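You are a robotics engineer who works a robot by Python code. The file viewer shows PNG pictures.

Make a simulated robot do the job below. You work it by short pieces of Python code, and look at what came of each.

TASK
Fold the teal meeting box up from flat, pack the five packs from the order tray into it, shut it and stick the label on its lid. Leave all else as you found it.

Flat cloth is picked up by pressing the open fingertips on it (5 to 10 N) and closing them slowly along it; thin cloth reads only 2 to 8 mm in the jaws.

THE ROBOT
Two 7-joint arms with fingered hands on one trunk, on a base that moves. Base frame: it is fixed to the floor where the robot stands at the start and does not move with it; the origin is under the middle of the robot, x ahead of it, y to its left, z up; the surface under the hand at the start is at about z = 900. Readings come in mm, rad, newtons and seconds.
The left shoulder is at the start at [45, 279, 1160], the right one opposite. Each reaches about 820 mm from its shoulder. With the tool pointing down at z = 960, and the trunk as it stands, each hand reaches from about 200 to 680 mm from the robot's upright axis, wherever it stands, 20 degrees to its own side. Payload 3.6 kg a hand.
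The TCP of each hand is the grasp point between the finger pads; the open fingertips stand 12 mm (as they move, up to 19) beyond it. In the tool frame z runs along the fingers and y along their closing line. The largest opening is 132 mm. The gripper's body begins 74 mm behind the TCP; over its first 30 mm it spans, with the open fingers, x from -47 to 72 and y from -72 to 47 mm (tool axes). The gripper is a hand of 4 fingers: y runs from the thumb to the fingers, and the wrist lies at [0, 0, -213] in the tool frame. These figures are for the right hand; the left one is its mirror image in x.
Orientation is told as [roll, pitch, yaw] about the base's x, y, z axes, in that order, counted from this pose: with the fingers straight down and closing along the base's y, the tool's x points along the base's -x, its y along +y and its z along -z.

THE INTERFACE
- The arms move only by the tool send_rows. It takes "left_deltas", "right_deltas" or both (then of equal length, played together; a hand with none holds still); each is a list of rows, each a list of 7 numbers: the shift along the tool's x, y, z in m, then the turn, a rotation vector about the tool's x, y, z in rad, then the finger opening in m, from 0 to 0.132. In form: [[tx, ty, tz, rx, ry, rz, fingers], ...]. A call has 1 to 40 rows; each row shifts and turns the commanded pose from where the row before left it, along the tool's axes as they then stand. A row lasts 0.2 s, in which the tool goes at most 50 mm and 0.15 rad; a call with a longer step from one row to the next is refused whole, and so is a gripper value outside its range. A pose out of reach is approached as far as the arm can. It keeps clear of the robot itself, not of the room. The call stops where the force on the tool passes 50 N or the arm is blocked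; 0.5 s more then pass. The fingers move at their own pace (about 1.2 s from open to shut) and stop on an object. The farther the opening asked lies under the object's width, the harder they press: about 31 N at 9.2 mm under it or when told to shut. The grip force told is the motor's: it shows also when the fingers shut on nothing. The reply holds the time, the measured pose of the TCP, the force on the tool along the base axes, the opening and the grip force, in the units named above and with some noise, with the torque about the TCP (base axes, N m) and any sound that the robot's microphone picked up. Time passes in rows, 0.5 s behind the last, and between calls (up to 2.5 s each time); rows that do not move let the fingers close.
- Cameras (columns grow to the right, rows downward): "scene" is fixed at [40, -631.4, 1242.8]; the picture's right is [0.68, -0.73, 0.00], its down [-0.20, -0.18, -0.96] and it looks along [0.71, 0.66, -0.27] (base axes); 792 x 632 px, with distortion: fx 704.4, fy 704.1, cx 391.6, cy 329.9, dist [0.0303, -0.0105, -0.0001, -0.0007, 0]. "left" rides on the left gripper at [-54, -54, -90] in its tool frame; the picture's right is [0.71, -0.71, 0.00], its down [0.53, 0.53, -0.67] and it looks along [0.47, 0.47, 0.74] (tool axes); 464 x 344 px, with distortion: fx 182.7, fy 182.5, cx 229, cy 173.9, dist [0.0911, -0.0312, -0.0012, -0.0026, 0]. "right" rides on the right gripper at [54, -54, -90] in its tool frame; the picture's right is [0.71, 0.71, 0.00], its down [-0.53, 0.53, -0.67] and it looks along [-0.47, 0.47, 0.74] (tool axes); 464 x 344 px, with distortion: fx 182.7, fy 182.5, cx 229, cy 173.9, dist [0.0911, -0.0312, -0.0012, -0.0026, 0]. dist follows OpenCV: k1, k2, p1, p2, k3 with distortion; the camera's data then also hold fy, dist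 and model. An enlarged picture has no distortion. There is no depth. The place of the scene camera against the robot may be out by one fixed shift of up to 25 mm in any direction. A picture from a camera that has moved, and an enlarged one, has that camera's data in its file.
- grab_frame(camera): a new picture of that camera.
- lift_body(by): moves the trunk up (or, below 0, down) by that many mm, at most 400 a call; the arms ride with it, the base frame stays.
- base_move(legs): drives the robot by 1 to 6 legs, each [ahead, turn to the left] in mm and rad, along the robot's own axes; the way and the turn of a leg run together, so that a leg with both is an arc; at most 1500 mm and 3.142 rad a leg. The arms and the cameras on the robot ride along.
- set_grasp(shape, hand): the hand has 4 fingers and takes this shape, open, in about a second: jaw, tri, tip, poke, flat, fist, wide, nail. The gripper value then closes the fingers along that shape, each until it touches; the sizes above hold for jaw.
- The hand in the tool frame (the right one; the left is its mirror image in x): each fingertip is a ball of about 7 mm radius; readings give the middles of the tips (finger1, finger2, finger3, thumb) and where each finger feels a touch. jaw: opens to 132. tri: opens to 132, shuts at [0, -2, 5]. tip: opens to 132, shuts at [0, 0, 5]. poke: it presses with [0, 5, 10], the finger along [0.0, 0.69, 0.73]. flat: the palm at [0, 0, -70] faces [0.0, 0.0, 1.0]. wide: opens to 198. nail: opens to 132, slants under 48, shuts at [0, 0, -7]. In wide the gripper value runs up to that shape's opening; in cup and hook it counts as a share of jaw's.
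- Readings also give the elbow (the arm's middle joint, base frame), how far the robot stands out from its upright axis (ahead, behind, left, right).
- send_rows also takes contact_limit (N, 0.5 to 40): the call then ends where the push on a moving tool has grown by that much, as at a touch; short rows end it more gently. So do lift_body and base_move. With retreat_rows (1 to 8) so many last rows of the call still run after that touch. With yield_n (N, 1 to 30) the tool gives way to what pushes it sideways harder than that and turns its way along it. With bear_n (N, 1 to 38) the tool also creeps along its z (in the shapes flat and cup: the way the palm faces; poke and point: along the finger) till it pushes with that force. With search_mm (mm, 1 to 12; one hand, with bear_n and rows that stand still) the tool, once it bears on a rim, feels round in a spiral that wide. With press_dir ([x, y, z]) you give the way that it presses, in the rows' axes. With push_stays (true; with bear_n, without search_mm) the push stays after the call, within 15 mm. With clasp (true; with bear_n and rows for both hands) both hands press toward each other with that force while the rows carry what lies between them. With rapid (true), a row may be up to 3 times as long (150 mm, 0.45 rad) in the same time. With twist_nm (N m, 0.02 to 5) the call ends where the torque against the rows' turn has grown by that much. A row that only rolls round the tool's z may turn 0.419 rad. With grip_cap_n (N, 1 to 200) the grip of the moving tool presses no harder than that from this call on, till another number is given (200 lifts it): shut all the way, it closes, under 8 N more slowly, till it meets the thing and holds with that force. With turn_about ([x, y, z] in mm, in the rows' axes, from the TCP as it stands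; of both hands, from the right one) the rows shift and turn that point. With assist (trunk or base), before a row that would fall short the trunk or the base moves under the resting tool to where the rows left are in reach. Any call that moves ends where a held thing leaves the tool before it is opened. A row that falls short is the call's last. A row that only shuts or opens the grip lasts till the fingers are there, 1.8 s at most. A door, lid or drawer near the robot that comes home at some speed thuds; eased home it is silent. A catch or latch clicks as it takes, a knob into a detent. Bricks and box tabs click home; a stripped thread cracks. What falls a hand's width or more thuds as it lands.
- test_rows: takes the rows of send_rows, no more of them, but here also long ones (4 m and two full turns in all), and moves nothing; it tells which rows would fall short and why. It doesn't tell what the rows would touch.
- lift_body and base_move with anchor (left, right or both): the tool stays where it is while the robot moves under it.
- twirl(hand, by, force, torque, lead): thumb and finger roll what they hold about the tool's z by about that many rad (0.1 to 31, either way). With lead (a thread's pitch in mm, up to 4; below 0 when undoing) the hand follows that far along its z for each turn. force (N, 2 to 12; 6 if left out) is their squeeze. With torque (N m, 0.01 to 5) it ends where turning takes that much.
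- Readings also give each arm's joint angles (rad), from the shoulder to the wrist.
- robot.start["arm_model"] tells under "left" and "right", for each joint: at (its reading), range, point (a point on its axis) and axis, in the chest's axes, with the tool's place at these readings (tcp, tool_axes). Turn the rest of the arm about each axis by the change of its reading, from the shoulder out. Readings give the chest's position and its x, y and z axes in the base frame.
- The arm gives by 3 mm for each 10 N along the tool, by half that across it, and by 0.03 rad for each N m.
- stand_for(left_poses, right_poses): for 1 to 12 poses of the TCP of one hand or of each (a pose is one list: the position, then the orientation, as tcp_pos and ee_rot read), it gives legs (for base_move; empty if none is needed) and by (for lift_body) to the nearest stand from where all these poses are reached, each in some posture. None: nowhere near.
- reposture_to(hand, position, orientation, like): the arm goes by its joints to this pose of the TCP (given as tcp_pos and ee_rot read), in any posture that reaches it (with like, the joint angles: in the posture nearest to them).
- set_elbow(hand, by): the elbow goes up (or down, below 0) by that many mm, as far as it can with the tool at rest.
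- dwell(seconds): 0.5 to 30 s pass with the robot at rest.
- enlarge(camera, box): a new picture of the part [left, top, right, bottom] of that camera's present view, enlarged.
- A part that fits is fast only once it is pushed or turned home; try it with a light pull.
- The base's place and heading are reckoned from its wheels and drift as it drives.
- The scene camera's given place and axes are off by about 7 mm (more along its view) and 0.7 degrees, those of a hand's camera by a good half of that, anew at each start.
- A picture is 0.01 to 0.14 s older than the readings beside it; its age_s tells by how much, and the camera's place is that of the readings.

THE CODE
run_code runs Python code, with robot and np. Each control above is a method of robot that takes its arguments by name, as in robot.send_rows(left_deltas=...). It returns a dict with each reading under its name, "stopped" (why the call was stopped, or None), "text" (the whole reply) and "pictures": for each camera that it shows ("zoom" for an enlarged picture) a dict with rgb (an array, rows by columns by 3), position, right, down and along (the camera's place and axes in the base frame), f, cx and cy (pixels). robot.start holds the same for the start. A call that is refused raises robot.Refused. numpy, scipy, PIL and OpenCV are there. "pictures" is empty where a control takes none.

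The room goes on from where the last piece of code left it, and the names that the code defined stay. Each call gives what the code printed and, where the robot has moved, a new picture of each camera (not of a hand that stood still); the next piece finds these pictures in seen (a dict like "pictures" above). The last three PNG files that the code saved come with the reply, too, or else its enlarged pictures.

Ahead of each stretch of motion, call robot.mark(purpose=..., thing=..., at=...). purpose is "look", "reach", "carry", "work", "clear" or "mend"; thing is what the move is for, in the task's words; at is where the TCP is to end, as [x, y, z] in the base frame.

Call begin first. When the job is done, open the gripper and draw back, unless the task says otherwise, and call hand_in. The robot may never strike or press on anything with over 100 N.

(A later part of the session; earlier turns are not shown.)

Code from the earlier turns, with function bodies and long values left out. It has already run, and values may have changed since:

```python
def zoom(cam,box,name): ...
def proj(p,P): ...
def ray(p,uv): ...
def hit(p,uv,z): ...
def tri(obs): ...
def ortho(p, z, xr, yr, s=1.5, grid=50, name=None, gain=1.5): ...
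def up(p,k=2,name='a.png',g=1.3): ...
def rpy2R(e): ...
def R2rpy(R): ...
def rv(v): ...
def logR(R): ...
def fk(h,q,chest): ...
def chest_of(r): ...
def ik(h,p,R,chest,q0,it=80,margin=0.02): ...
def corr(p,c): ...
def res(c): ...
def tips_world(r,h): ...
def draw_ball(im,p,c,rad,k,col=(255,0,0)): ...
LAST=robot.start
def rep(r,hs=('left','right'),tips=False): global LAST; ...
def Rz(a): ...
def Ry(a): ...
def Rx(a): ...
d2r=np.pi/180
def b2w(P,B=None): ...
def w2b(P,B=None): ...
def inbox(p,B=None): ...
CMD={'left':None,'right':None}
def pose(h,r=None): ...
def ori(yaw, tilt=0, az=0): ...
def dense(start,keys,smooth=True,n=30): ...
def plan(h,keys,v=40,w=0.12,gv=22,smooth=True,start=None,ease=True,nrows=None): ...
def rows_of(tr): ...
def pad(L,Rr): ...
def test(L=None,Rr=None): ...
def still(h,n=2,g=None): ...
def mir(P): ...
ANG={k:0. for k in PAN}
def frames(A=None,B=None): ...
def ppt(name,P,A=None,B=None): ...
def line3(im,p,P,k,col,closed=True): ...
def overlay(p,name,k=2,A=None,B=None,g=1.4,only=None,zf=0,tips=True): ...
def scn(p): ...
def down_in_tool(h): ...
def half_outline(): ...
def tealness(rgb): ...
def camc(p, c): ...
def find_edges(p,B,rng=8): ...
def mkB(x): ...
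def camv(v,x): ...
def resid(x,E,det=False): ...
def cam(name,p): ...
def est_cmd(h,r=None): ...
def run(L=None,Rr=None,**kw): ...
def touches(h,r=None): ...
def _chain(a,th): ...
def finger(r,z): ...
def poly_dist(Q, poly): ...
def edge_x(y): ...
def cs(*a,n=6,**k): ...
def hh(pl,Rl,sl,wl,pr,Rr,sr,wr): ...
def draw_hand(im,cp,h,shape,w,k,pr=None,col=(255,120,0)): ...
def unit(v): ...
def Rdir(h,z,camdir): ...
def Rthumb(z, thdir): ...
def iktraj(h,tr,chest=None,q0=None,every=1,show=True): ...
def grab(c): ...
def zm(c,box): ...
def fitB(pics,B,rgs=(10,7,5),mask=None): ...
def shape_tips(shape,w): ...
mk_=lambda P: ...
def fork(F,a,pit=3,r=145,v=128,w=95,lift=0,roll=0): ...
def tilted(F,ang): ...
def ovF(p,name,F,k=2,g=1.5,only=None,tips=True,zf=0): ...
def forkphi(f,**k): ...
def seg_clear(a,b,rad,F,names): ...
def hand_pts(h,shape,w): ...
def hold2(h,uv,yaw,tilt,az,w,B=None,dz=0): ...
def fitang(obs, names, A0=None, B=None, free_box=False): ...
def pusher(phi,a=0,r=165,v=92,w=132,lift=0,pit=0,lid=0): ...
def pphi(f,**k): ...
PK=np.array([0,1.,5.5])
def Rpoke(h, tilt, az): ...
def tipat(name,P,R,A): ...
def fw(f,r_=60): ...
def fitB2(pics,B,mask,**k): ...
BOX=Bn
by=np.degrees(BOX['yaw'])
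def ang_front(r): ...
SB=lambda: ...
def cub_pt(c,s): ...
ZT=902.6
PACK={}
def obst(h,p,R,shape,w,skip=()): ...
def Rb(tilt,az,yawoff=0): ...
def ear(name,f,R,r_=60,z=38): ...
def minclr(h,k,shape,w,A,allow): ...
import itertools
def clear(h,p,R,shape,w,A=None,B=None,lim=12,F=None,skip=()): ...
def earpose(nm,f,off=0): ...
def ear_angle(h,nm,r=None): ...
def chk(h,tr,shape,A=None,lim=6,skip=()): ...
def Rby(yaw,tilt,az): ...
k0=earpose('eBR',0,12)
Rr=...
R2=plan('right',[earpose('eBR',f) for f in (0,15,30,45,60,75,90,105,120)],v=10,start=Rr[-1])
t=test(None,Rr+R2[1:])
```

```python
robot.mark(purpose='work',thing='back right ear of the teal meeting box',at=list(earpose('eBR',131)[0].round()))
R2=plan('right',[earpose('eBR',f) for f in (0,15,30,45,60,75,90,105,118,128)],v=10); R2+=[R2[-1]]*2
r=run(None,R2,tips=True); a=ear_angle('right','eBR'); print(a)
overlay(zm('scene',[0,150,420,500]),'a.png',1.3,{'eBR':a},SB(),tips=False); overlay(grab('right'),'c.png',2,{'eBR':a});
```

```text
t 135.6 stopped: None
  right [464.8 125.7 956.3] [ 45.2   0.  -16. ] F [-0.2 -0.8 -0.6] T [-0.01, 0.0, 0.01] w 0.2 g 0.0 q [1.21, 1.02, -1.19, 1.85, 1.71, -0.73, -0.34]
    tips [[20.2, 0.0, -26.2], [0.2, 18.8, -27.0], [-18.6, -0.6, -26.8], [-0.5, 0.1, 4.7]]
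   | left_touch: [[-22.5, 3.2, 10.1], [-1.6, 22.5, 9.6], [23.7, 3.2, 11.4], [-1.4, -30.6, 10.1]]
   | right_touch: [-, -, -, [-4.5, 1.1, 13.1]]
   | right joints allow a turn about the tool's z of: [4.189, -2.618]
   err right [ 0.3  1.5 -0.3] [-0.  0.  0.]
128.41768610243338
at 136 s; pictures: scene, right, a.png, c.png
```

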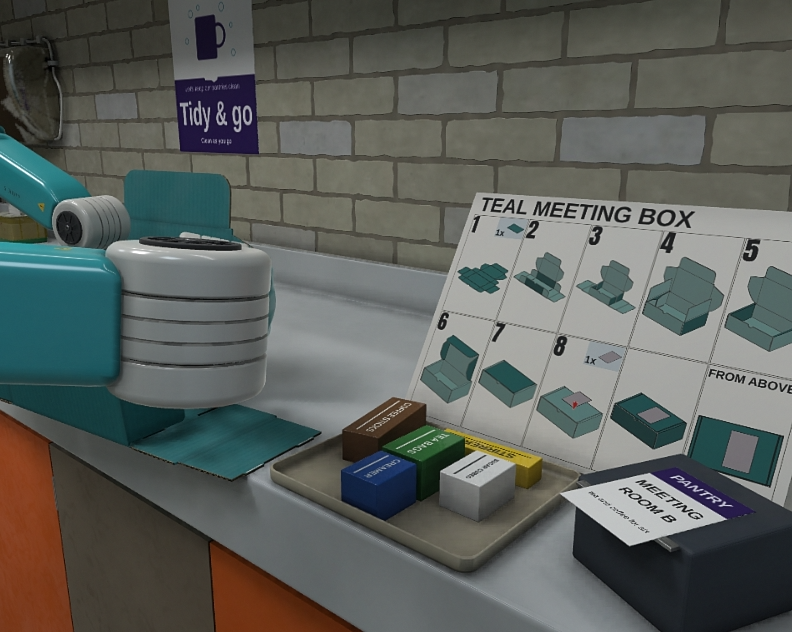

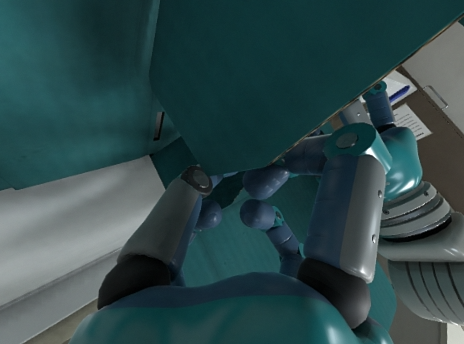

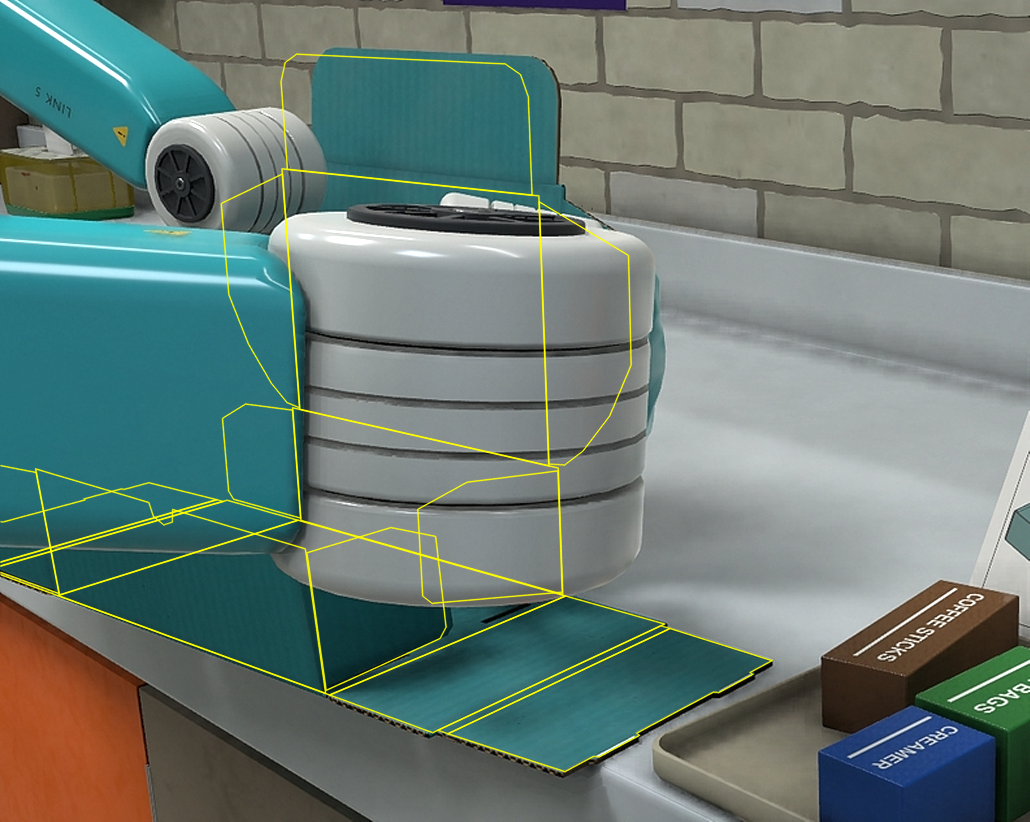

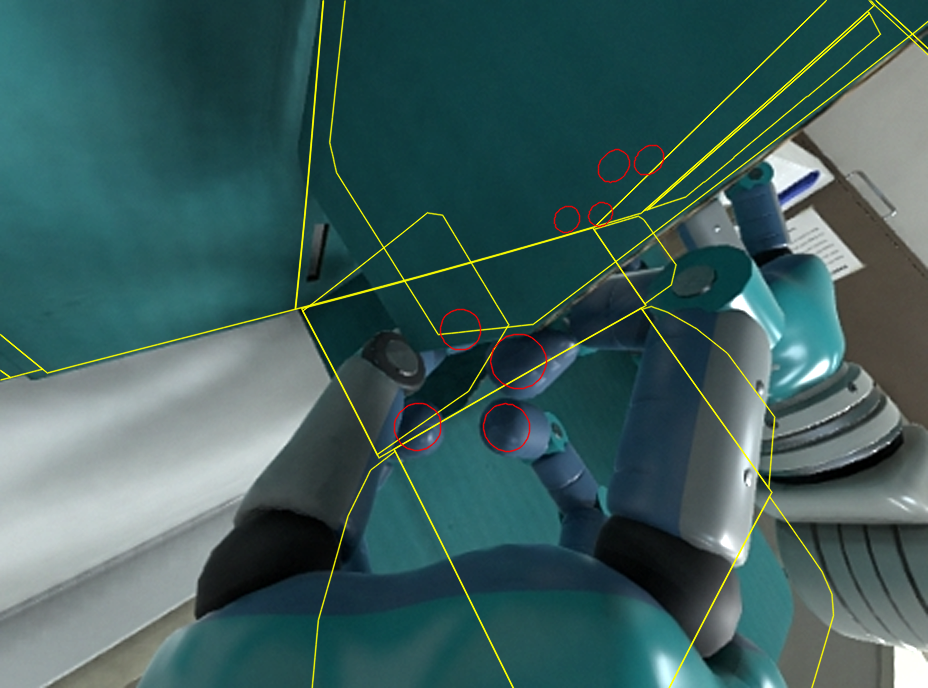

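```python
HZ=-1.0; ANG['eBR']=88; ANG['eFR']=88
TRAY={'tray':np.array([530,-218,2.3*d2r,218,268,15.5])}
def obst(h,p,R,shape,w,skip=()):
    S,lab=hand_pts(h,shape,w); W=S[:,:3]@R.T+p; best=(999,)
    for n,c in {**PACK,**TRAY}.items():
        if n in skip: continue
        Q=(W-[c[0],c[1],ZT+c[5]/2])@Rz(c[2]); d=np.linalg.norm(np.maximum(np.abs(Q)-c[3:]/2,0),axis=1)-S[:,3]; i=d.argmin()
        if d[i]<best[0]: best=(round(d[i]),lab[i],n)
    return best
for tl,az in ((25,270),(25,255),(20,240),(30,260),(15,250),(20,225)):
    R=Rb(tl,az)
    for v,z in ((-280,-13),(-256,-13)):
        p=tipat('iR',(-62,v,z),R,None); print(tl,az,v,cs('right',p,R,'poke',0,lim=9,n=5),obst('right',p,R,'poke',0))
    print('    ',[minclr('right',(tipat('iR',(-62,-256,-10),R,{'oR':f}),R),'poke',0,{'oR':f},('iR',)) for f in (20,45,70,88)])
```

```text
25 270 -280 th.M-table:-2 (-10, 'th.P', 'tray')
25 270 -256 f3.D-iR:0 th.D-iR:0 th.M-table:1 th.tip-iR:3 f3.M-iR:3 (-10, 'th.P', 'tray')
     [(-0.8, 'f3.D', 'iR'), (1.0, 'f3.D', 'iR'), (6.2, 'f3.D', 'iR'), (11.0, 'f3.D', 'iR')]
25 255 -280 f3.D-table:3 (-8, 'f3.M', 'tray')
25 255 -256 th.D-iR:0 f3.D-iR:2 th.M-iR:3 f3.D-table:3 th.tip-iR:3 (0, 'th.M', 'tray')
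     [(4.1, 'f3.D', 'iR'), (8.0, 'f3.D', 'iR'), (14.0, 'f3.D', 'iR'), (15.1, 'f2.D', 'iR')]
20 240 -280 th.tip-table:3 (-8, 'f3.M', 'tray')
20 240 -256 th.D-iR:-2 th.M-iR:-0 th.tip-iR:3 f3.D-table:4 f3.D-iR:6 (-2, 'f3.M', 'tray')
     [(2.9, 'th.M', 'iR'), (8.2, 'th.M', 'iR'), (12.7, 'f2.D', 'iR'), (13.3, 'f2.D', 'iR')]
30 260 -280 f3.D-table:2 (-8, 'f3.M', 'tray')
30 260 -256 f3.D-iR:0 th.D-iR:1 f3.D-table:2 th.tip-iR:3 th.M-iR:4 (-4, 'th.P', 'tray')
     [(2.8, 'f3.D', 'iR'), (6.8, 'f3.D', 'iR'), (12.9, 'f3.D', 'iR'), (16.3, 'f2.D', 'iR')]
15 250 -280 th.tip-table:3 (-8, 'f3.M', 'tray')
15 250 -256 th.D-iR:-2 th.M-iR:0 f3.D-iR:3 th.tip-iR:3 f3.D-table:4 (3, 'th.M', 'tray')
     [(3.5, 'th.M', 'iR'), (7.8, 'f3.D', 'iR'), (13.1, 'f2.D', 'iR'), (13.3, 'f2.D', 'iR')]
20 225 -280 th.tip-table:3 (-8, 'f3.M', 'tray')
20 225 -256 th.D-iR:-2 th.M-iR:-0 th.tip-iR:3 f3.D-table:4 (-7, 'f3.M', 'tray')
     [(1.8, 'th.M', 'iR'), (6.3, 'th.M', 'iR'), (11.4, 'th.M', 'iR'), (12.4, 'f2.D', 'iR')]
at 136 s; pictures: none, as the robot has not moved
```

```python
for tl,az in ((20,200),(15,205),(12,190),(25,195)):
    R=Rb(tl,az)
    for u,z in ((-86,-13),(-61,-13)):
        p=tipat('iR',(u,-252,z),R,None); print(tl,az,u,cs('right',p,R,'poke',0,lim=9,n=5),obst('right',p,R,'poke',0),ik('right',p,R,chest_of(LAST),LAST['right_joint angles'])[0].round(2).tolist())
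    print('    ',[minclr('right',(tipat('iR',(-60,-254,-10),R,{'oR':f}),R),'poke',0,{'oR':f},('iR',)) for f in (20,45,70,88)])
```

```text
20 200 -86  (9, 'f3.M', 'tray') [1.19, 1.41, -1.37, 2.26, 1.22, -1.0, 0.69]
20 200 -61 th.D-iR:-1 th.M-iR:2 th.tip-iR:3 f1.D-iR:4 f3.D-table:5 (-8, 'f3.M', 'tray') [1.22, 1.35, -1.38, 2.16, 1.26, -1.0, 0.65]
     [(1.4, 'th.M', 'iR'), (2.8, 'th.M', 'iR'), (6.1, 'th.M', 'iR'), (8.8, 'th.M', 'iR')]
15 205 -86  (3, 'f3.M', 'tray') [1.25, 1.37, -1.4, 2.19, 1.35, -1.06, 0.54]
15 205 -61 th.D-iR:-2 th.M-iR:1 th.tip-iR:3 f3.D-table:5 f1.D-iR:5 (-8, 'f3.M', 'tray') [1.27, 1.31, -1.41, 2.1, 1.38, -1.06, 0.49]
     [(-0.2, 'th.M', 'iR'), (1.4, 'th.M', 'iR'), (5.7, 'th.M', 'iR'), (7.3, 'f2.D', 'iR')]
12 190 -86 f2.D-iR:9 (14, 'f3.M', 'tray') [1.27, 1.32, -1.4, 2.19, 1.33, -1.16, 0.84]
12 190 -61 th.D-iR:-2 th.M-iR:1 f1.D-iR:2 th.tip-iR:3 th.tip-table:6 (-8, 'f3.M', 'tray') [1.29, 1.26, -1.41, 2.09, 1.36, -1.16, 0.8]
     [(0.7, 'th.M', 'iR'), (0.9, 'th.M', 'iR'), (2.7, 'th.M', 'iR'), (5.3, 'th.M', 'iR')]
25 195 -86  (16, 'f3.M', 'tray') [1.11, 1.43, -1.33, 2.32, 1.07, -0.97, 0.86]
25 195 -61 th.D-iR:0 f1.D-iR:3 th.tip-iR:3 th.M-iR:4 th.tip-table:6 (-8, 'f3.M', 'tray') [1.15, 1.37, -1.34, 2.23, 1.11, -0.97, 0.82]
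     [(2.7, 'th.M', 'iR'), (4.0, 'th.M', 'iR'), (6.4, 'th.M', 'iR'), (8.3, 'th.M', 'iR')]
at 136 s; pictures: none, as the robot has not moved
```

```python
RSL=Rb(22,188)
def sl(f,u,v,z=-10): return (tipat('iR',(u,v,z),RSL,{'oR':f}),RSL)
keys=[earpose('eBR',105),earpose('eBR',80,6),(b2w([-25,-195,62]),Rb(36,245)),(b2w([-80,-215,42]),Rb(24,205)),sl(0,-90,-220,8),sl(0,-87,-220,-13),sl(0,-62,-220,-13)]
Rr=plan('right',keys,v=20,w=0.12); chk('right',Rr,'poke')
LIFT=[(0,-61,-221),(8,-61,-226),(18,-61,-243),(30,-60,-253),(45,-60,-255),(60,-60,-255),(75,-60,-255),(88,-60,-255)]
for f,u,v in LIFT: print(f,minclr('right',sl(f,u,v),'poke',0,{'oR':f},('iR',)),obst('right',*sl(f,u,v),'poke',0),hh(*pose('left'),'jaw',50,*sl(f,u,v),'poke',0))
R2=plan('right',[sl(*x_) for x_ in LIFT],v=14,start=Rr[-1]); t=test(None,Rr+R2[1:])
```

```text
rows 19 0:th.M-eBR -8; 1:th.M-eBR -8; 2:f1.M-eFR -8; 3:th.tip-eBR 5; 18:th.D-iR 2; 19:th.D-iR -0; 19:(9, 'f3.M', 'tray')
0 (2.1, 'th.M', 'iR') (10, 'f3.M', 'tray') (180, 'f2.M', 'f1.M')
8 (-1.4, 'f3.D', 'iR') (18, 'f3.M', 'tray') (184, 'f2.M', 'f1.M')
18 (3.1, 'th.M', 'iR') (31, 'f3.D', 'tray') (198, 'f2.M', 'f1.M')
30 (2.6, 'th.M', 'iR') (59, 'f3.D', 'tray') (203, 'f2.M', 'f1.M')
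45 (3.1, 'th.M', 'iR') (95, 'f3.D', 'tray') (191, 'palm', 'f1.M')
60 (3.9, 'th.M', 'iR') (127, 'f3.D', 'tray') (170, 'palm', 'f1.M')
75 (5.2, 'th.M', 'iR') (157, 'f3.M', 'tray') (141, 'wrist', 'f1.M')
88 (6.4, 'th.M', 'iR') (180, 'f3.M', 'tray') (116, 'wrist', 'f1.M')
every row is in reach
right fingertips at the last pose, as now bent (base frame): [[372.0, 83.0, 1070.0], [395.0, 70.0, 1076.0], [384.0, 47.0, 1069.0], [390.0, 69.0, 1039.0]]
at 136 s; pictures: scene
```

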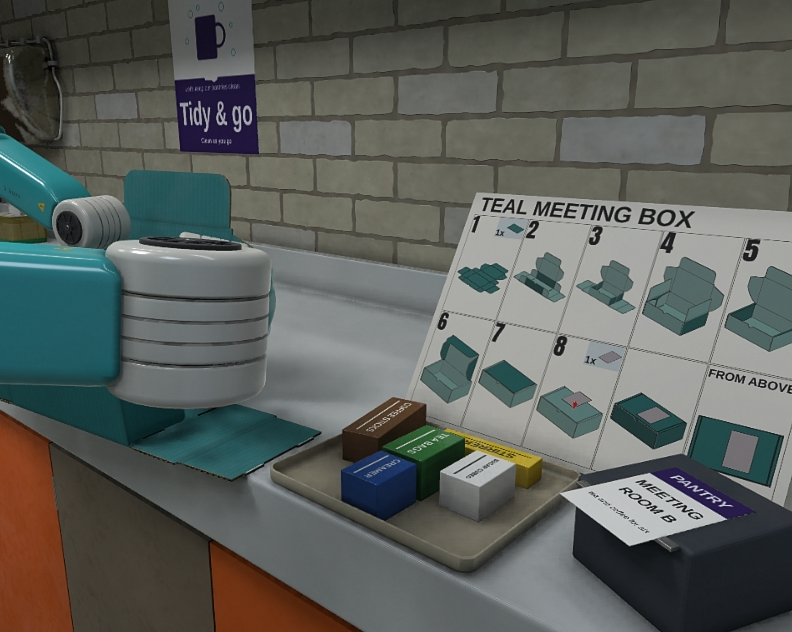

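```python
pr,Rr_=CMD['right']; Rbx=Rz(BOX['yaw'])
keys=[(pr+Rbx@np.array([-8,-34,10]),Rr_),(pr+Rbx@np.array([-22,-75,22]),Rr_),(b2w([-70,-212,50]),Rb(26,210)),sl(0,-90,-220,8),sl(0,-88,-220,-13)]
Rr=plan('right',keys,v=20,w=0.12); chk('right',Rr,'poke'); t=test(None,Rr)
robot.mark(purpose='reach',thing='right side wall of the teal meeting box',at=list(keys[-1][0].round()))
if 'every row' in t['text']:
    r=run(None,Rr); print(w2b(tips_world(r,'right')[3]))
    overlay(zm('scene',[0,300,340,500]),'a.png',1.3,None,SB(),tips=False); overlay(grab('right'),'c.png',2); overlay(zm('left',[100,200,330,344]),'b.png',2)
```

```text
rows 16 0:th.M-eBR -8; 1:th.M-eBR -7; 2:th.D-eBR -7; 3:th.tip-eBR 2
every row is in reach
right fingertips at the last pose, as now bent (base frame): [[360.0, -10.0, 920.0], [383.0, -23.0, 926.0], [372.0, -46.0, 919.0], [377.0, -25.0, 889.0]]
t 139.3 stopped: None
  right [374.2 -25.1 896.7] [ 21.8   0.1 -71.9] F [ 1.7  0.  -0.3] T [0.0, 0.02, 0.0] w 0.2 g 0.0 q [1.2, 1.31, -1.34, 2.36, 1.07, -1.16, 1.11]
   | left_touch: [[-23.1, 2.8, 9.5], [-1.8, 23.4, 10.0], [23.9, 3.0, 10.2], [-1.7, -31.2, 10.6]]
   | right joints allow a turn about the tool's z of: [2.443, -4.712]
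   err right [-1.2 -0.4  2.5] [ 0.   0.2 -0.1]
[ -90.3 -220.9  -10.1]
at 139 s; pictures: scene, right, a.png, c.png, b.png
```

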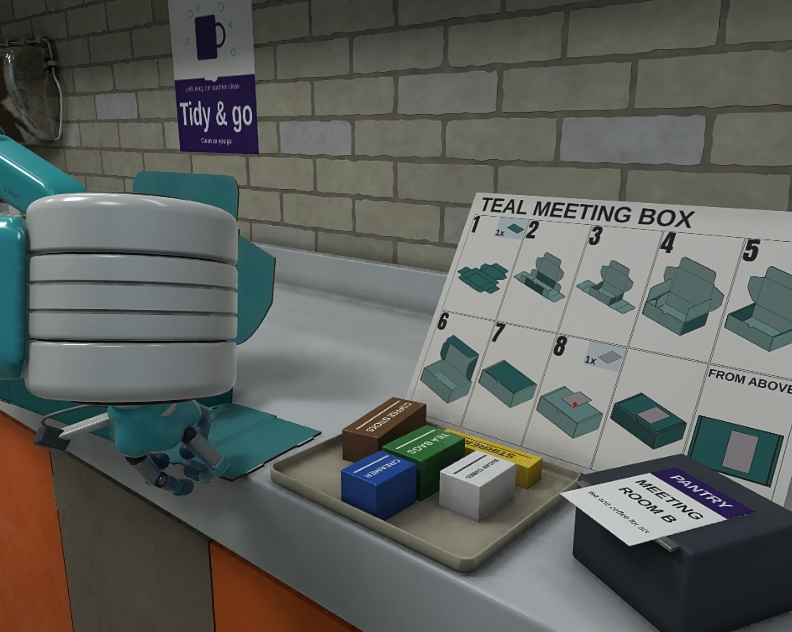

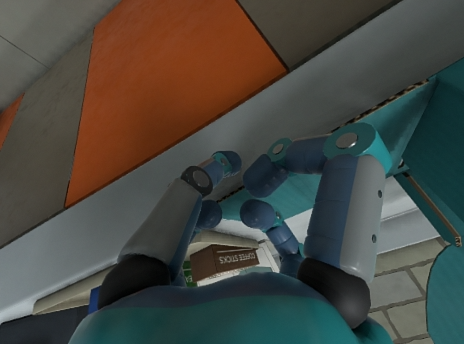

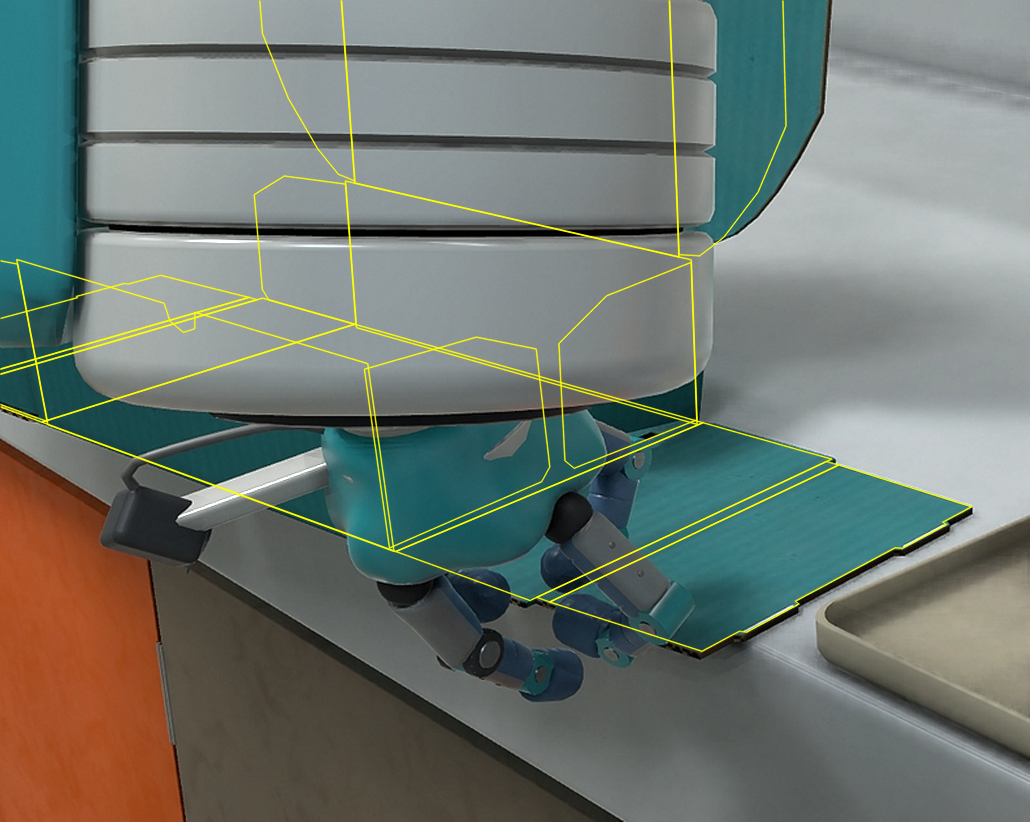

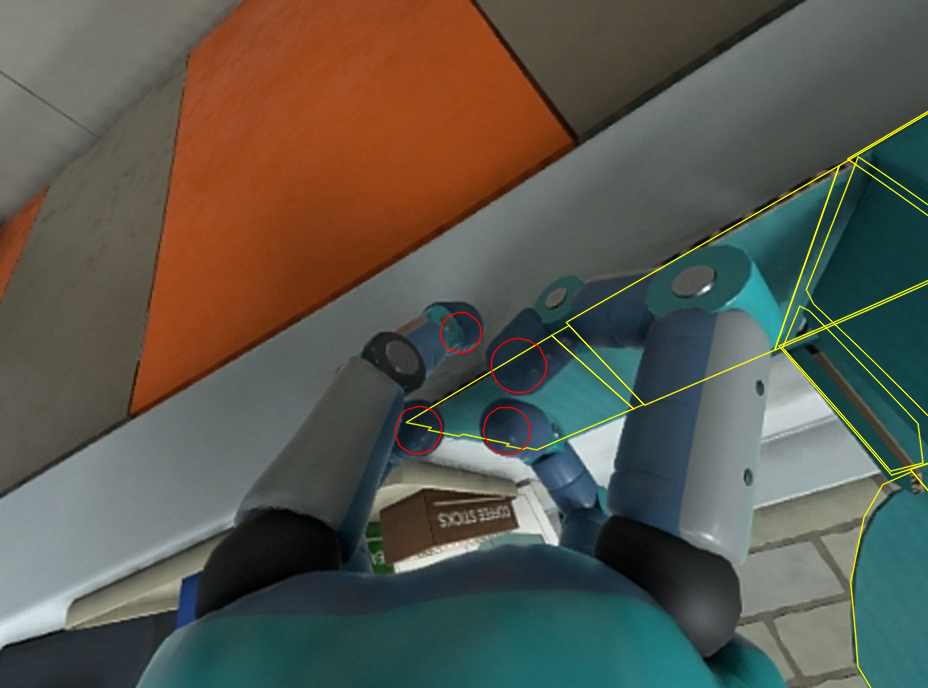

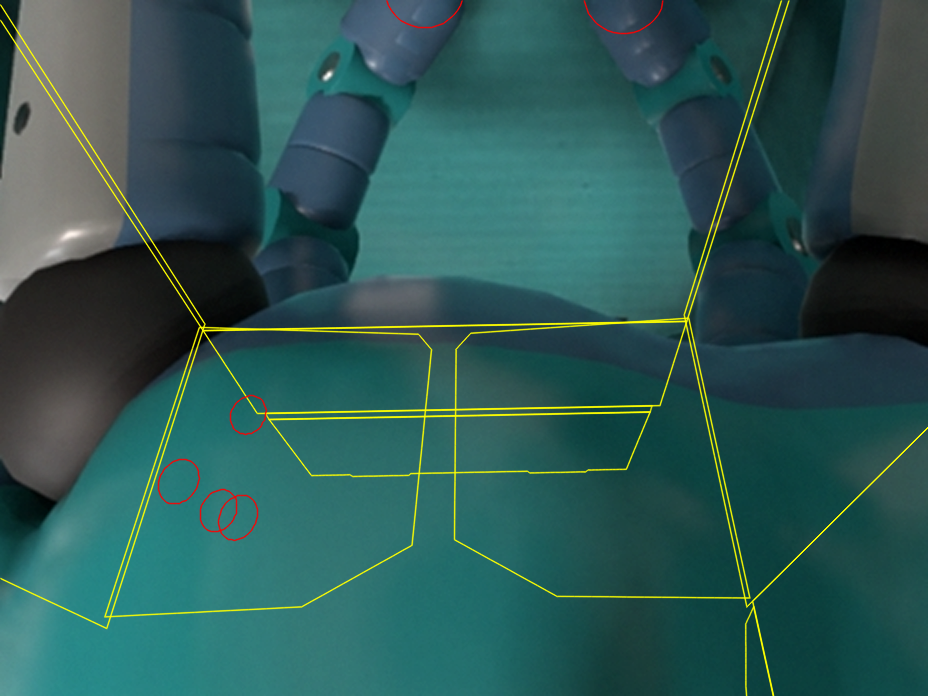

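```python
A={'back':82}
overlay(zm('scene',[110,160,310,360]),'a.png',1.3,A,SB(),tips=False); overlay(zm('right',[330,40,464,300]),'c.png',2.2,A,g=2,tips=False); overlay(grab('left'),'b.png',2,A,g=2,tips=False);
```

```text
at 139 s; pictures: a.png, c.png, b.png
```

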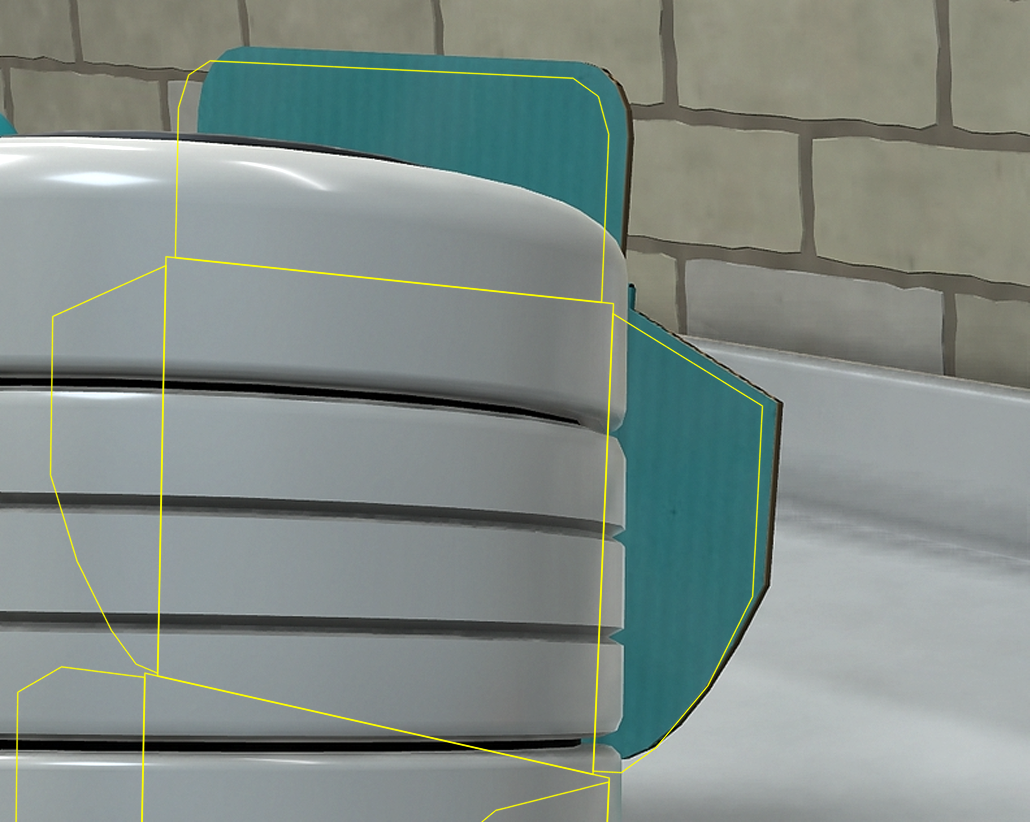

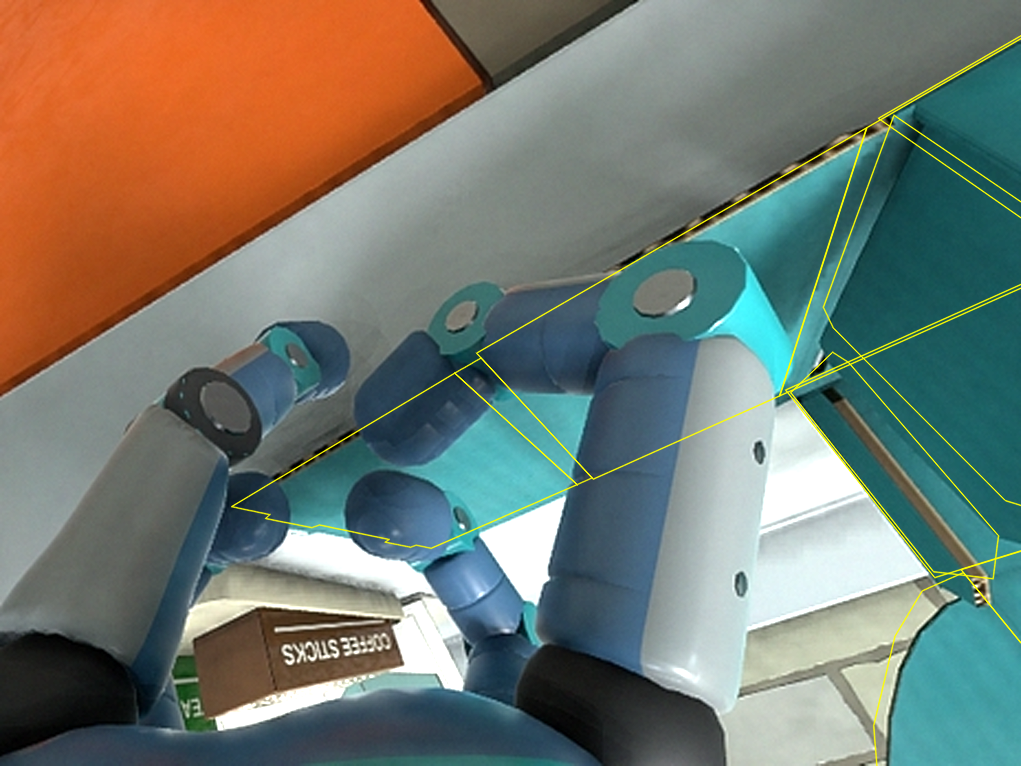

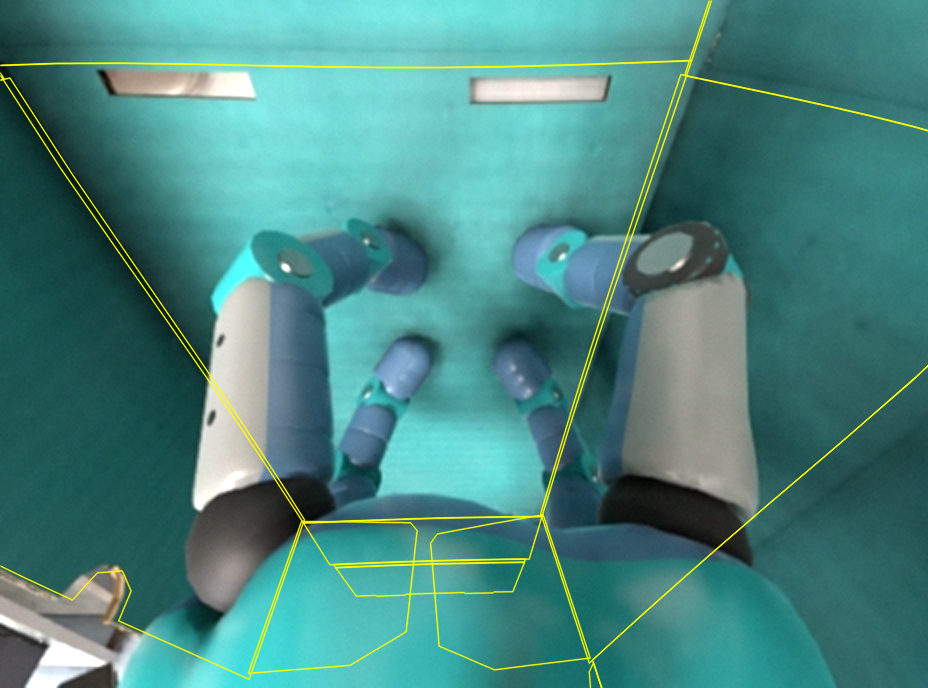

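```python
ANG['back']=80.5; ANG['eBR']=80
out=[]
for tl,az,r_ in itertools.product((10,25,40,50),(200,215,230,245,260),(38,45)):
    A={'back':91,'eBR':88}; R=Rb(tl,az); p=tipat('eBR',(77+69.5+7,-114.3-r_,0),R,A)
    out.append((minclr('right',(p,R),'poke',0,A,('eBR',)),hh(*pose('left'),'jaw',50,p,R,'poke',0)[0],tl,az,r_))
for o in sorted(out,key=lambda o:-o[0][0])[:8]: print(o)
```

```text
((13.2, 'th.M', 'eBR'), 105, 40, 230, 45)
((11.8, 'th.M', 'eBR'), 90, 40, 215, 45)
((10.9, 'th.M', 'eBR'), 75, 40, 200, 45)
((10.6, 'th.M', 'eBR'), 109, 50, 230, 45)
((9.8, 'f3.M', 'fR'), 104, 40, 230, 38)
((9.1, 'th.M', 'eBR'), 88, 40, 215, 38)
((8.7, 'th.M', 'eBR'), 107, 50, 230, 38)
((8.6, 'th.M', 'eBR'), 94, 50, 215, 45)
at 139 s; pictures: none, as the robot has not moved
```

```python
RN=Rb(38,228)
def nud(f,z=42): return (tipat('eBR',(77+z,-114.3-57,-10),RN,{'eBR':f}),RN)
def prs(back,up_=0,inn=4): 
    return (tipat('eBR',(77+69.3+7,-114.3-42,inn-1.5),RN,{'back':back,'eBR':88})+[0,0,up_],RN)
robot.mark(purpose='mend',thing='back right ear of the teal meeting box',at=list(nud(104)[0].round()))
Ra=plan('right',[sl(0,-90,-220,25),(b2w([-30,-190,62]),Rb(32,215)),nud(62,46)],v=28,w=0.12); chk('right',Ra,'poke')
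Rb_=plan('right',[nud(80),nud(106)],v=10,start=Ra[-1]); Rc=plan('right',[nud(90),nud(70)],v=5,start=Rb_[-1])
Rd=plan('right',[(nud(66)[0]+[0,0,22],RN),(prs(81,10)[0]+Rbx@np.array([-6,-14,0]),RN),prs(81,8)],v=16,start=Rc[-1]); chk('right',Rd,'poke',{'eBR':87})
Re=plan('right',[prs(86),prs(92)],v=5,start=Rd[-1]); 
t=test(None,Ra+Rb_[1:]+Rc[1:]+Rd[1:]+Re[1:])
if 'every row' in t['text']:
    r=run(None,Ra+Rb_[1:]+Rc[1:]+Rd[1:]); ANG['eBR']=87
    overlay(zm('right',[120,0,400,260]),'c.png',2.2,g=2)
```

```text
rows 10 
rows 6 0:f1.M-eFR 6
every row is in reach
right fingertips at the last pose, as now bent (base frame): [[451.0, 96.0, 998.0], [476.0, 99.0, 1010.0], [484.0, 76.0, 998.0], [479.0, 103.0, 973.0]]
t 145.9 stopped: None
  right [491.2 102.7 993. ] [ 37.9  -0.3 -31.7] F [-0.4  0.  -0.4] T [-0.02, -0.02, -0.01] w 0.2 g 0.0 q [1.41, 1.06, -1.24, 1.88, 1.56, -0.87, 0.11]
   | left_touch: [[-23.9, 2.7, 9.6], [-2.3, 22.5, 9.4], [23.8, 3.2, 11.1], [-2.6, -31.2, 11.3]]
   | right joints allow a turn about the tool's z of: [2.793, -2.967]
   err right [ 1.   0.1 -2.3] [-0.3 -0.2  0.2]
at 146 s; pictures: scene, right, c.png
```

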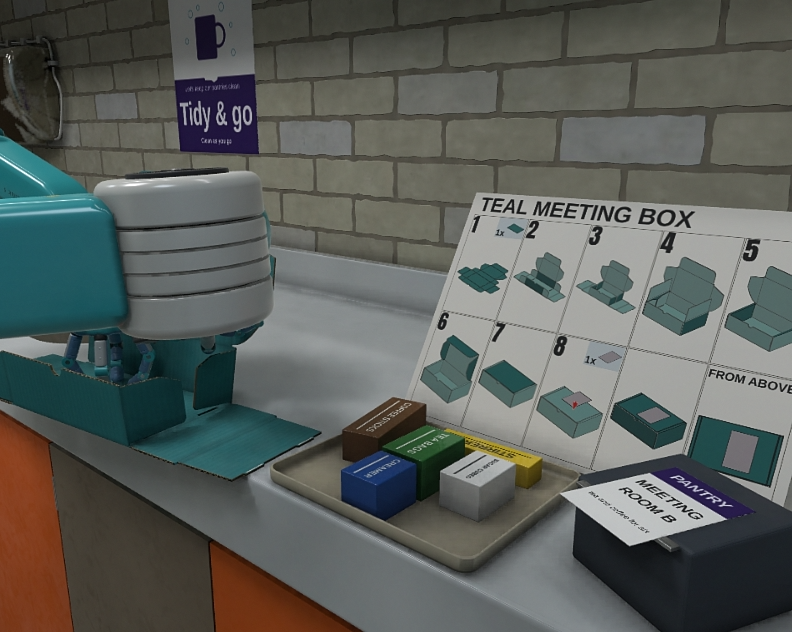

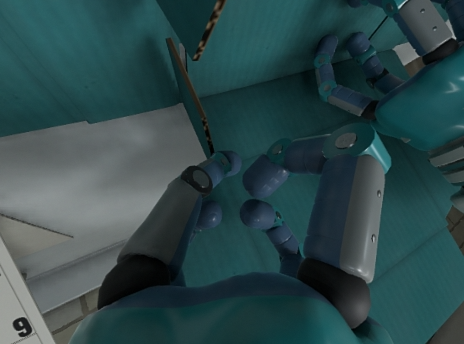

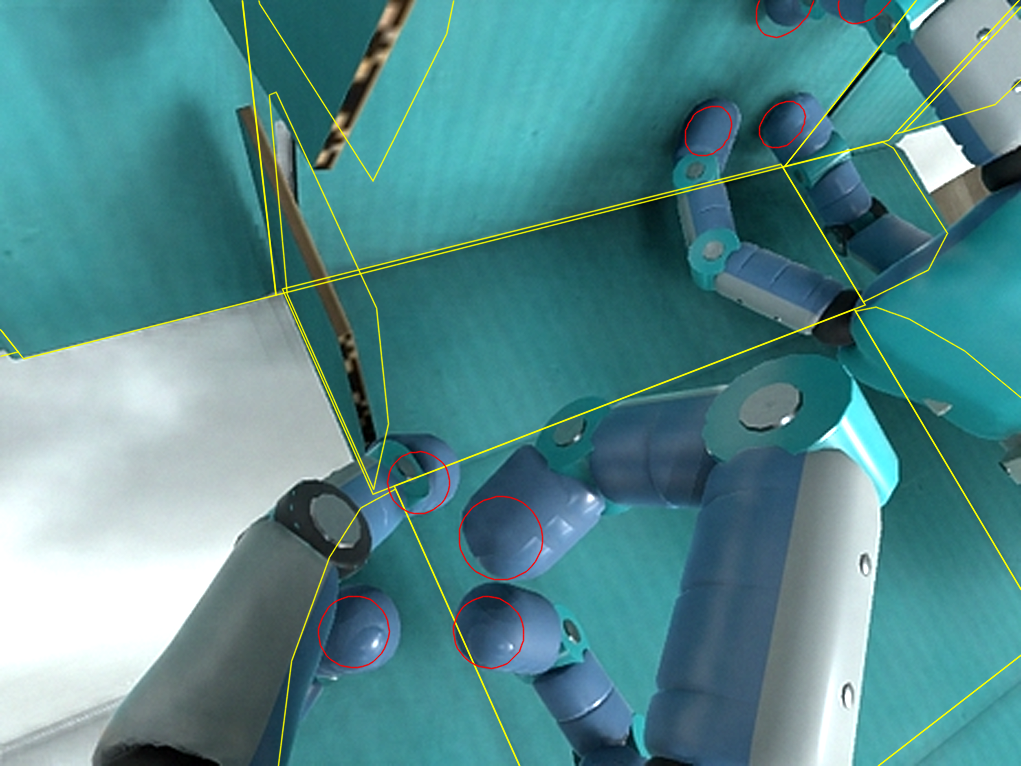

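```python
ps=grab('scene'); pl=grab('left'); pr=grab('right')
z=zm('scene',[0,230,420,565])
overlay(z,'a.png',k=1,B=SB())
up(pl,2,'b.png',1.4); overlay(pr,'c.png',k=2)
```

```text
at 146 s; pictures: a.png, b.png, c.png
```

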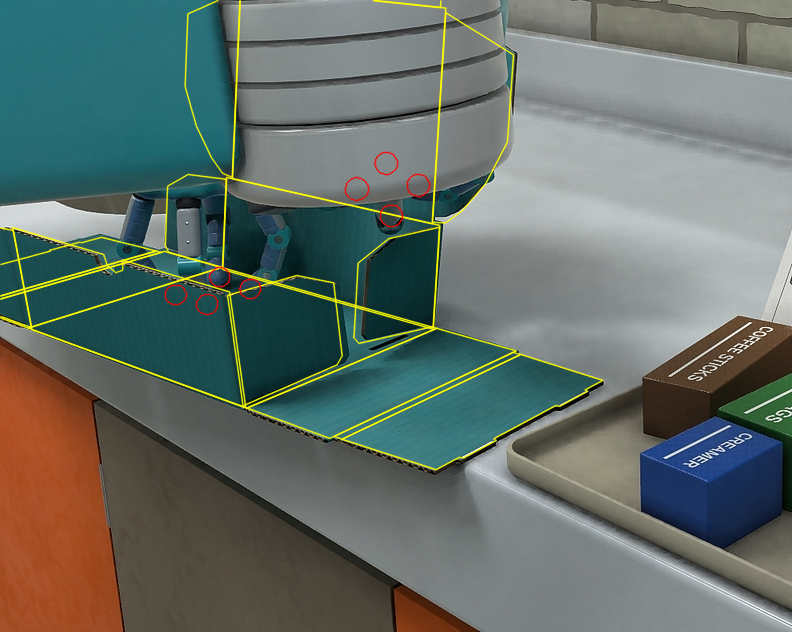

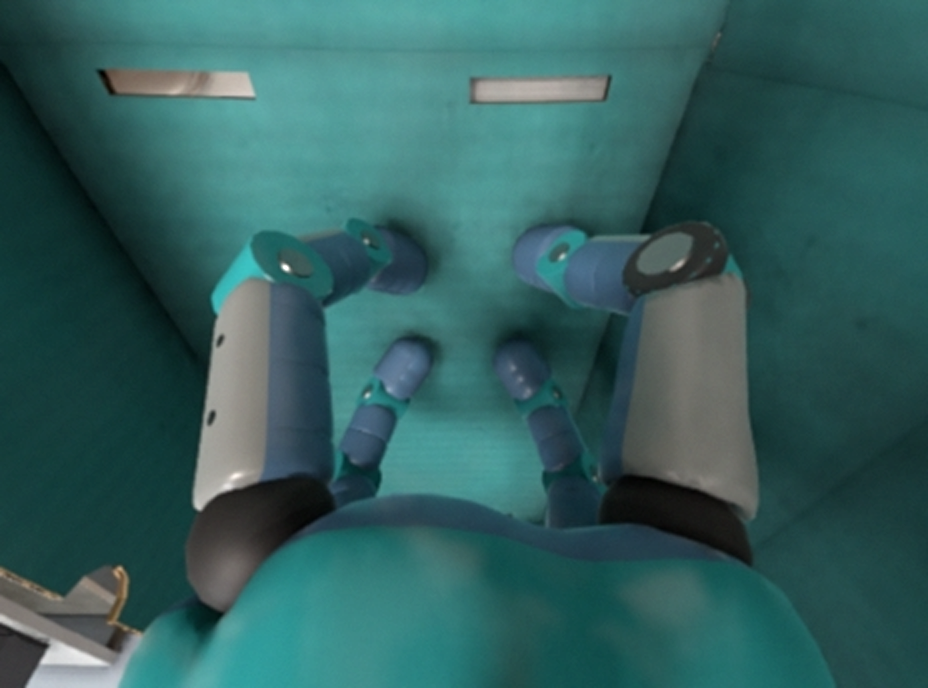

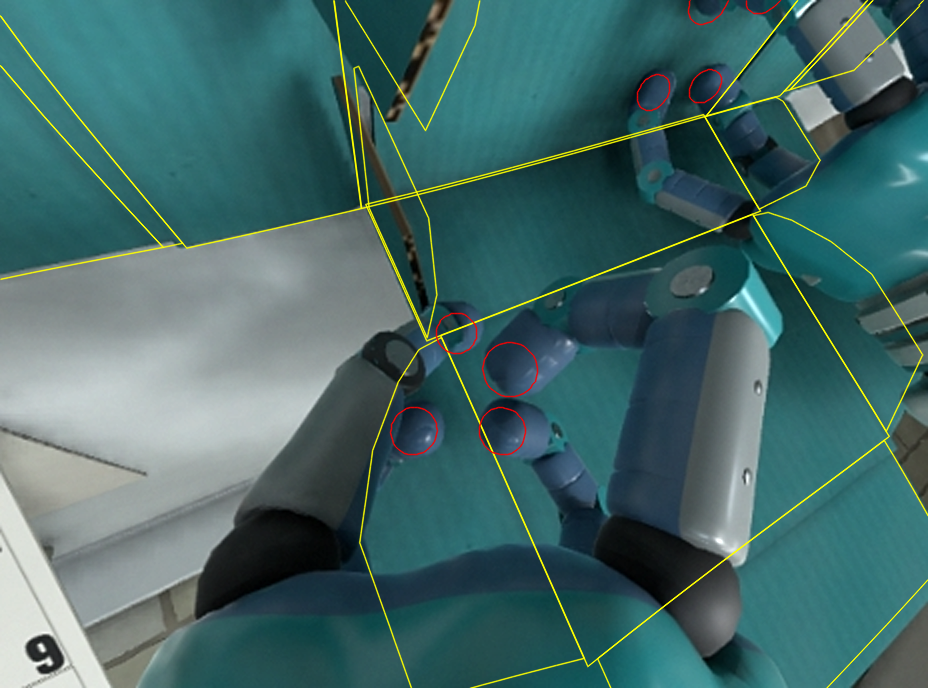

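```python
print(RN@np.array([0,.69,.73]), Rz(BOX['yaw']).T@RN@np.array([0,.69,.73]))
print(w2b(tips_world(LAST,'right')[3]), LAST['right_fingertips'])
z1=zm('right',[140,20,260,180]); up(z1,1,'a.png',1.6)
z2=zm('scene',[150,330,270,426]); up(z2,1,'b.png',1.8)
print(z1['rgb'].shape,z2['rgb'].shape)
```

```text
[ 0.5  0.8 -0.2] [ 0.7  0.7 -0.2]
[  47.8 -113.6   86.9] [[19.1, 0.1, -26.6], [0.2, 18.8, -27.0], [-18.6, -0.6, -26.8], [-0.5, 0.1, 4.7]]
(348, 464, 3) (632, 792, 3)
at 146 s; pictures: a.png, b.png
```

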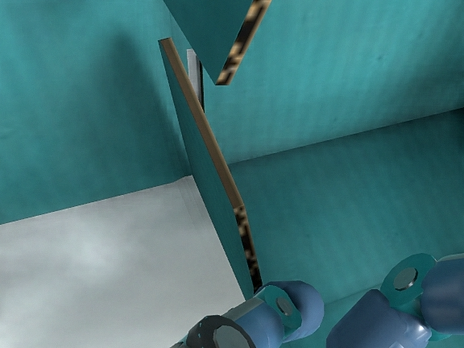

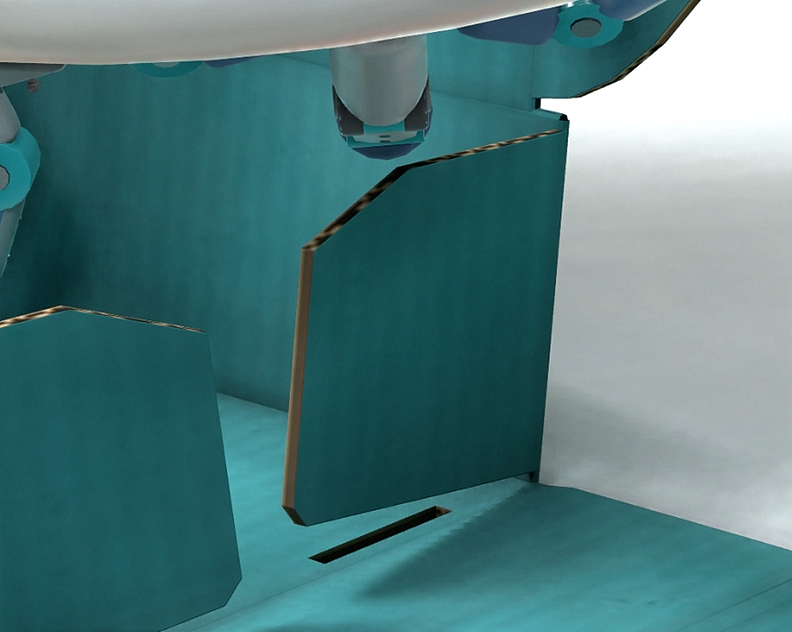

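```python
obs=[(z1,1,'eBR',(131.5,-187.6,-3),(233,208)),(z1,1,'eBR',(131.5,-187.6,0),(244,206)),(z1,1,'eBR',(82.9,-187.6,-3),(160,41)),(z1,1,'eBR',(82.9,-187.6,0),(169,38)),
(z1,1,'base',(76.9,-116.8,0),(192,176))]
a,b=fitang(obs,['back','eBR'])
obs2=[(z2,1,'eBR',(144.6,-161.84,-3),(409,170)),(z2,1,'eBR',(131.5,-187.6,-3),(313,251)),(z2,1,'eBR',(82.9,-187.6,-3),(295,508)),(z2,1,'eBR',(78.4,-183.1,-3),(306,525)),(z2,1,'eBR',(147.7,-114.3,-3),(565,131)),(z2,1,'base',(76.9,-116.8,0),(540,484))]
a,b=fitang(obs2,['back','eBR'],B=SB())
a,b=fitang(obs+obs2,['back','eBR'])
obs3=[(z1,1,'eFR',(-132.5,-187.6,-3),(217,85)),(z1,1,'eFR',(-132.5,-187.6,0),(229,84)),(z2,1,'eFR',(-132.5,-187.6,-3),(206,333)),(z2,1,'eFR',(-82.9,-187.6,-3),(241,577)),(z2,1,'eFR',(-145.6,-161.8,-3),(63,308))]
a,b=fitang(obs3,['front','eFR'])
```

```text
{'back': np.float64(78.8), 'eBR': np.float64(82.8)}  res [-0.  1.  0. -1. -1.  1.  1.  1. -5.  1.]
{'back': np.float64(78.6), 'eBR': np.float64(83.1)}  res [ 4. -2. -0. -1. -4.  4. -0.  8. 11.  2.  5.  0.]
{'back': np.float64(78.7), 'eBR': np.float64(82.5)}  res [-2.  2. -1.  0. -2.  2.  0.  2. -5.  1.  1. -3. -2. -1. -5.  3. -2.  7.
  6.  1.  0. -2.]
{'front': np.float64(85.8), 'eFR': np.float64(82.1)}  res [-1. 11.  2. 12. -0. -7.  2.  2.  3. -5.]
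at 146 s; pictures: none, as the robot has not moved
```

```python
ANG.update(back=78.7,eBR=82.5,front=86,eFR=82)
def prs(back,ear,up_=0,inn=0,d=40):
    return (tipat('eBR',(77+69.3+7,-114.3-d,inn-1.5),RN,{'back':back,'eBR':ear})+[0,0,up_],RN)
k0=prs(78.7,82.5,3); print(k0[0],pose('right')[0],CMD['right'][0], PK)
robot.mark(purpose='mend',thing='back wall of the meeting box',at=list(prs(93,91)[0]))
tr=plan('right',[k0,prs(85,86),prs(94,92)],v=5)
chk('right',tr,'poke',lim=1)
r=run(Rr=tr+still('right',0)[:0],contact_limit=5)
print(w2b(tips_world(LAST,'right')[3]))
z1=zm('right',[140,20,260,180]); overlay(z1,'a.png',k=1,g=1.6,A=dict(back=90,eBR=90))
z2=zm('scene',[150,330,270,426]); overlay(z2,'b.png',k=1,g=1.8,B=SB(),A=dict(back=90,eBR=90))
```

```text
[497.2  96.  990.9] [491.2 102.7 993. ] [491.2 102.7 993. ] [0.  1.  5.5]
rows 9 4:th.D-eBR -1; 5:th.D-eBR -2; 6:th.D-eBR -4; 7:th.D-eBR -4; 8:th.D-eBR -4; 9:th.D-eBR -4
t 148.1 stopped: None
  right [474.7  97.9 978.5] [ 38.1   0.1 -31.7] F [ 0.  -0.7  2.1] T [-0.02, 0.02, -0.02] w 0.2 g 0.1 q [1.36, 1.09, -1.24, 1.94, 1.51, -0.84, 0.15]
   | left_touch: [[-23.7, 2.9, 10.3], [-1.7, 23.4, 10.3], [23.7, 2.9, 10.8], [-2.0, -30.1, 11.2]]
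   | right_touch: [-, -, -, [-2.4, -3.7, 9.5]]
   | right joints allow a turn about the tool's z of: [2.793, -3.142]
   err right [-0.3 -0.8 -0.2] [ 0.1 -0.   0.2]
[  30.3 -114.5   72.8]
at 148 s; pictures: scene, right, a.png, b.png
```

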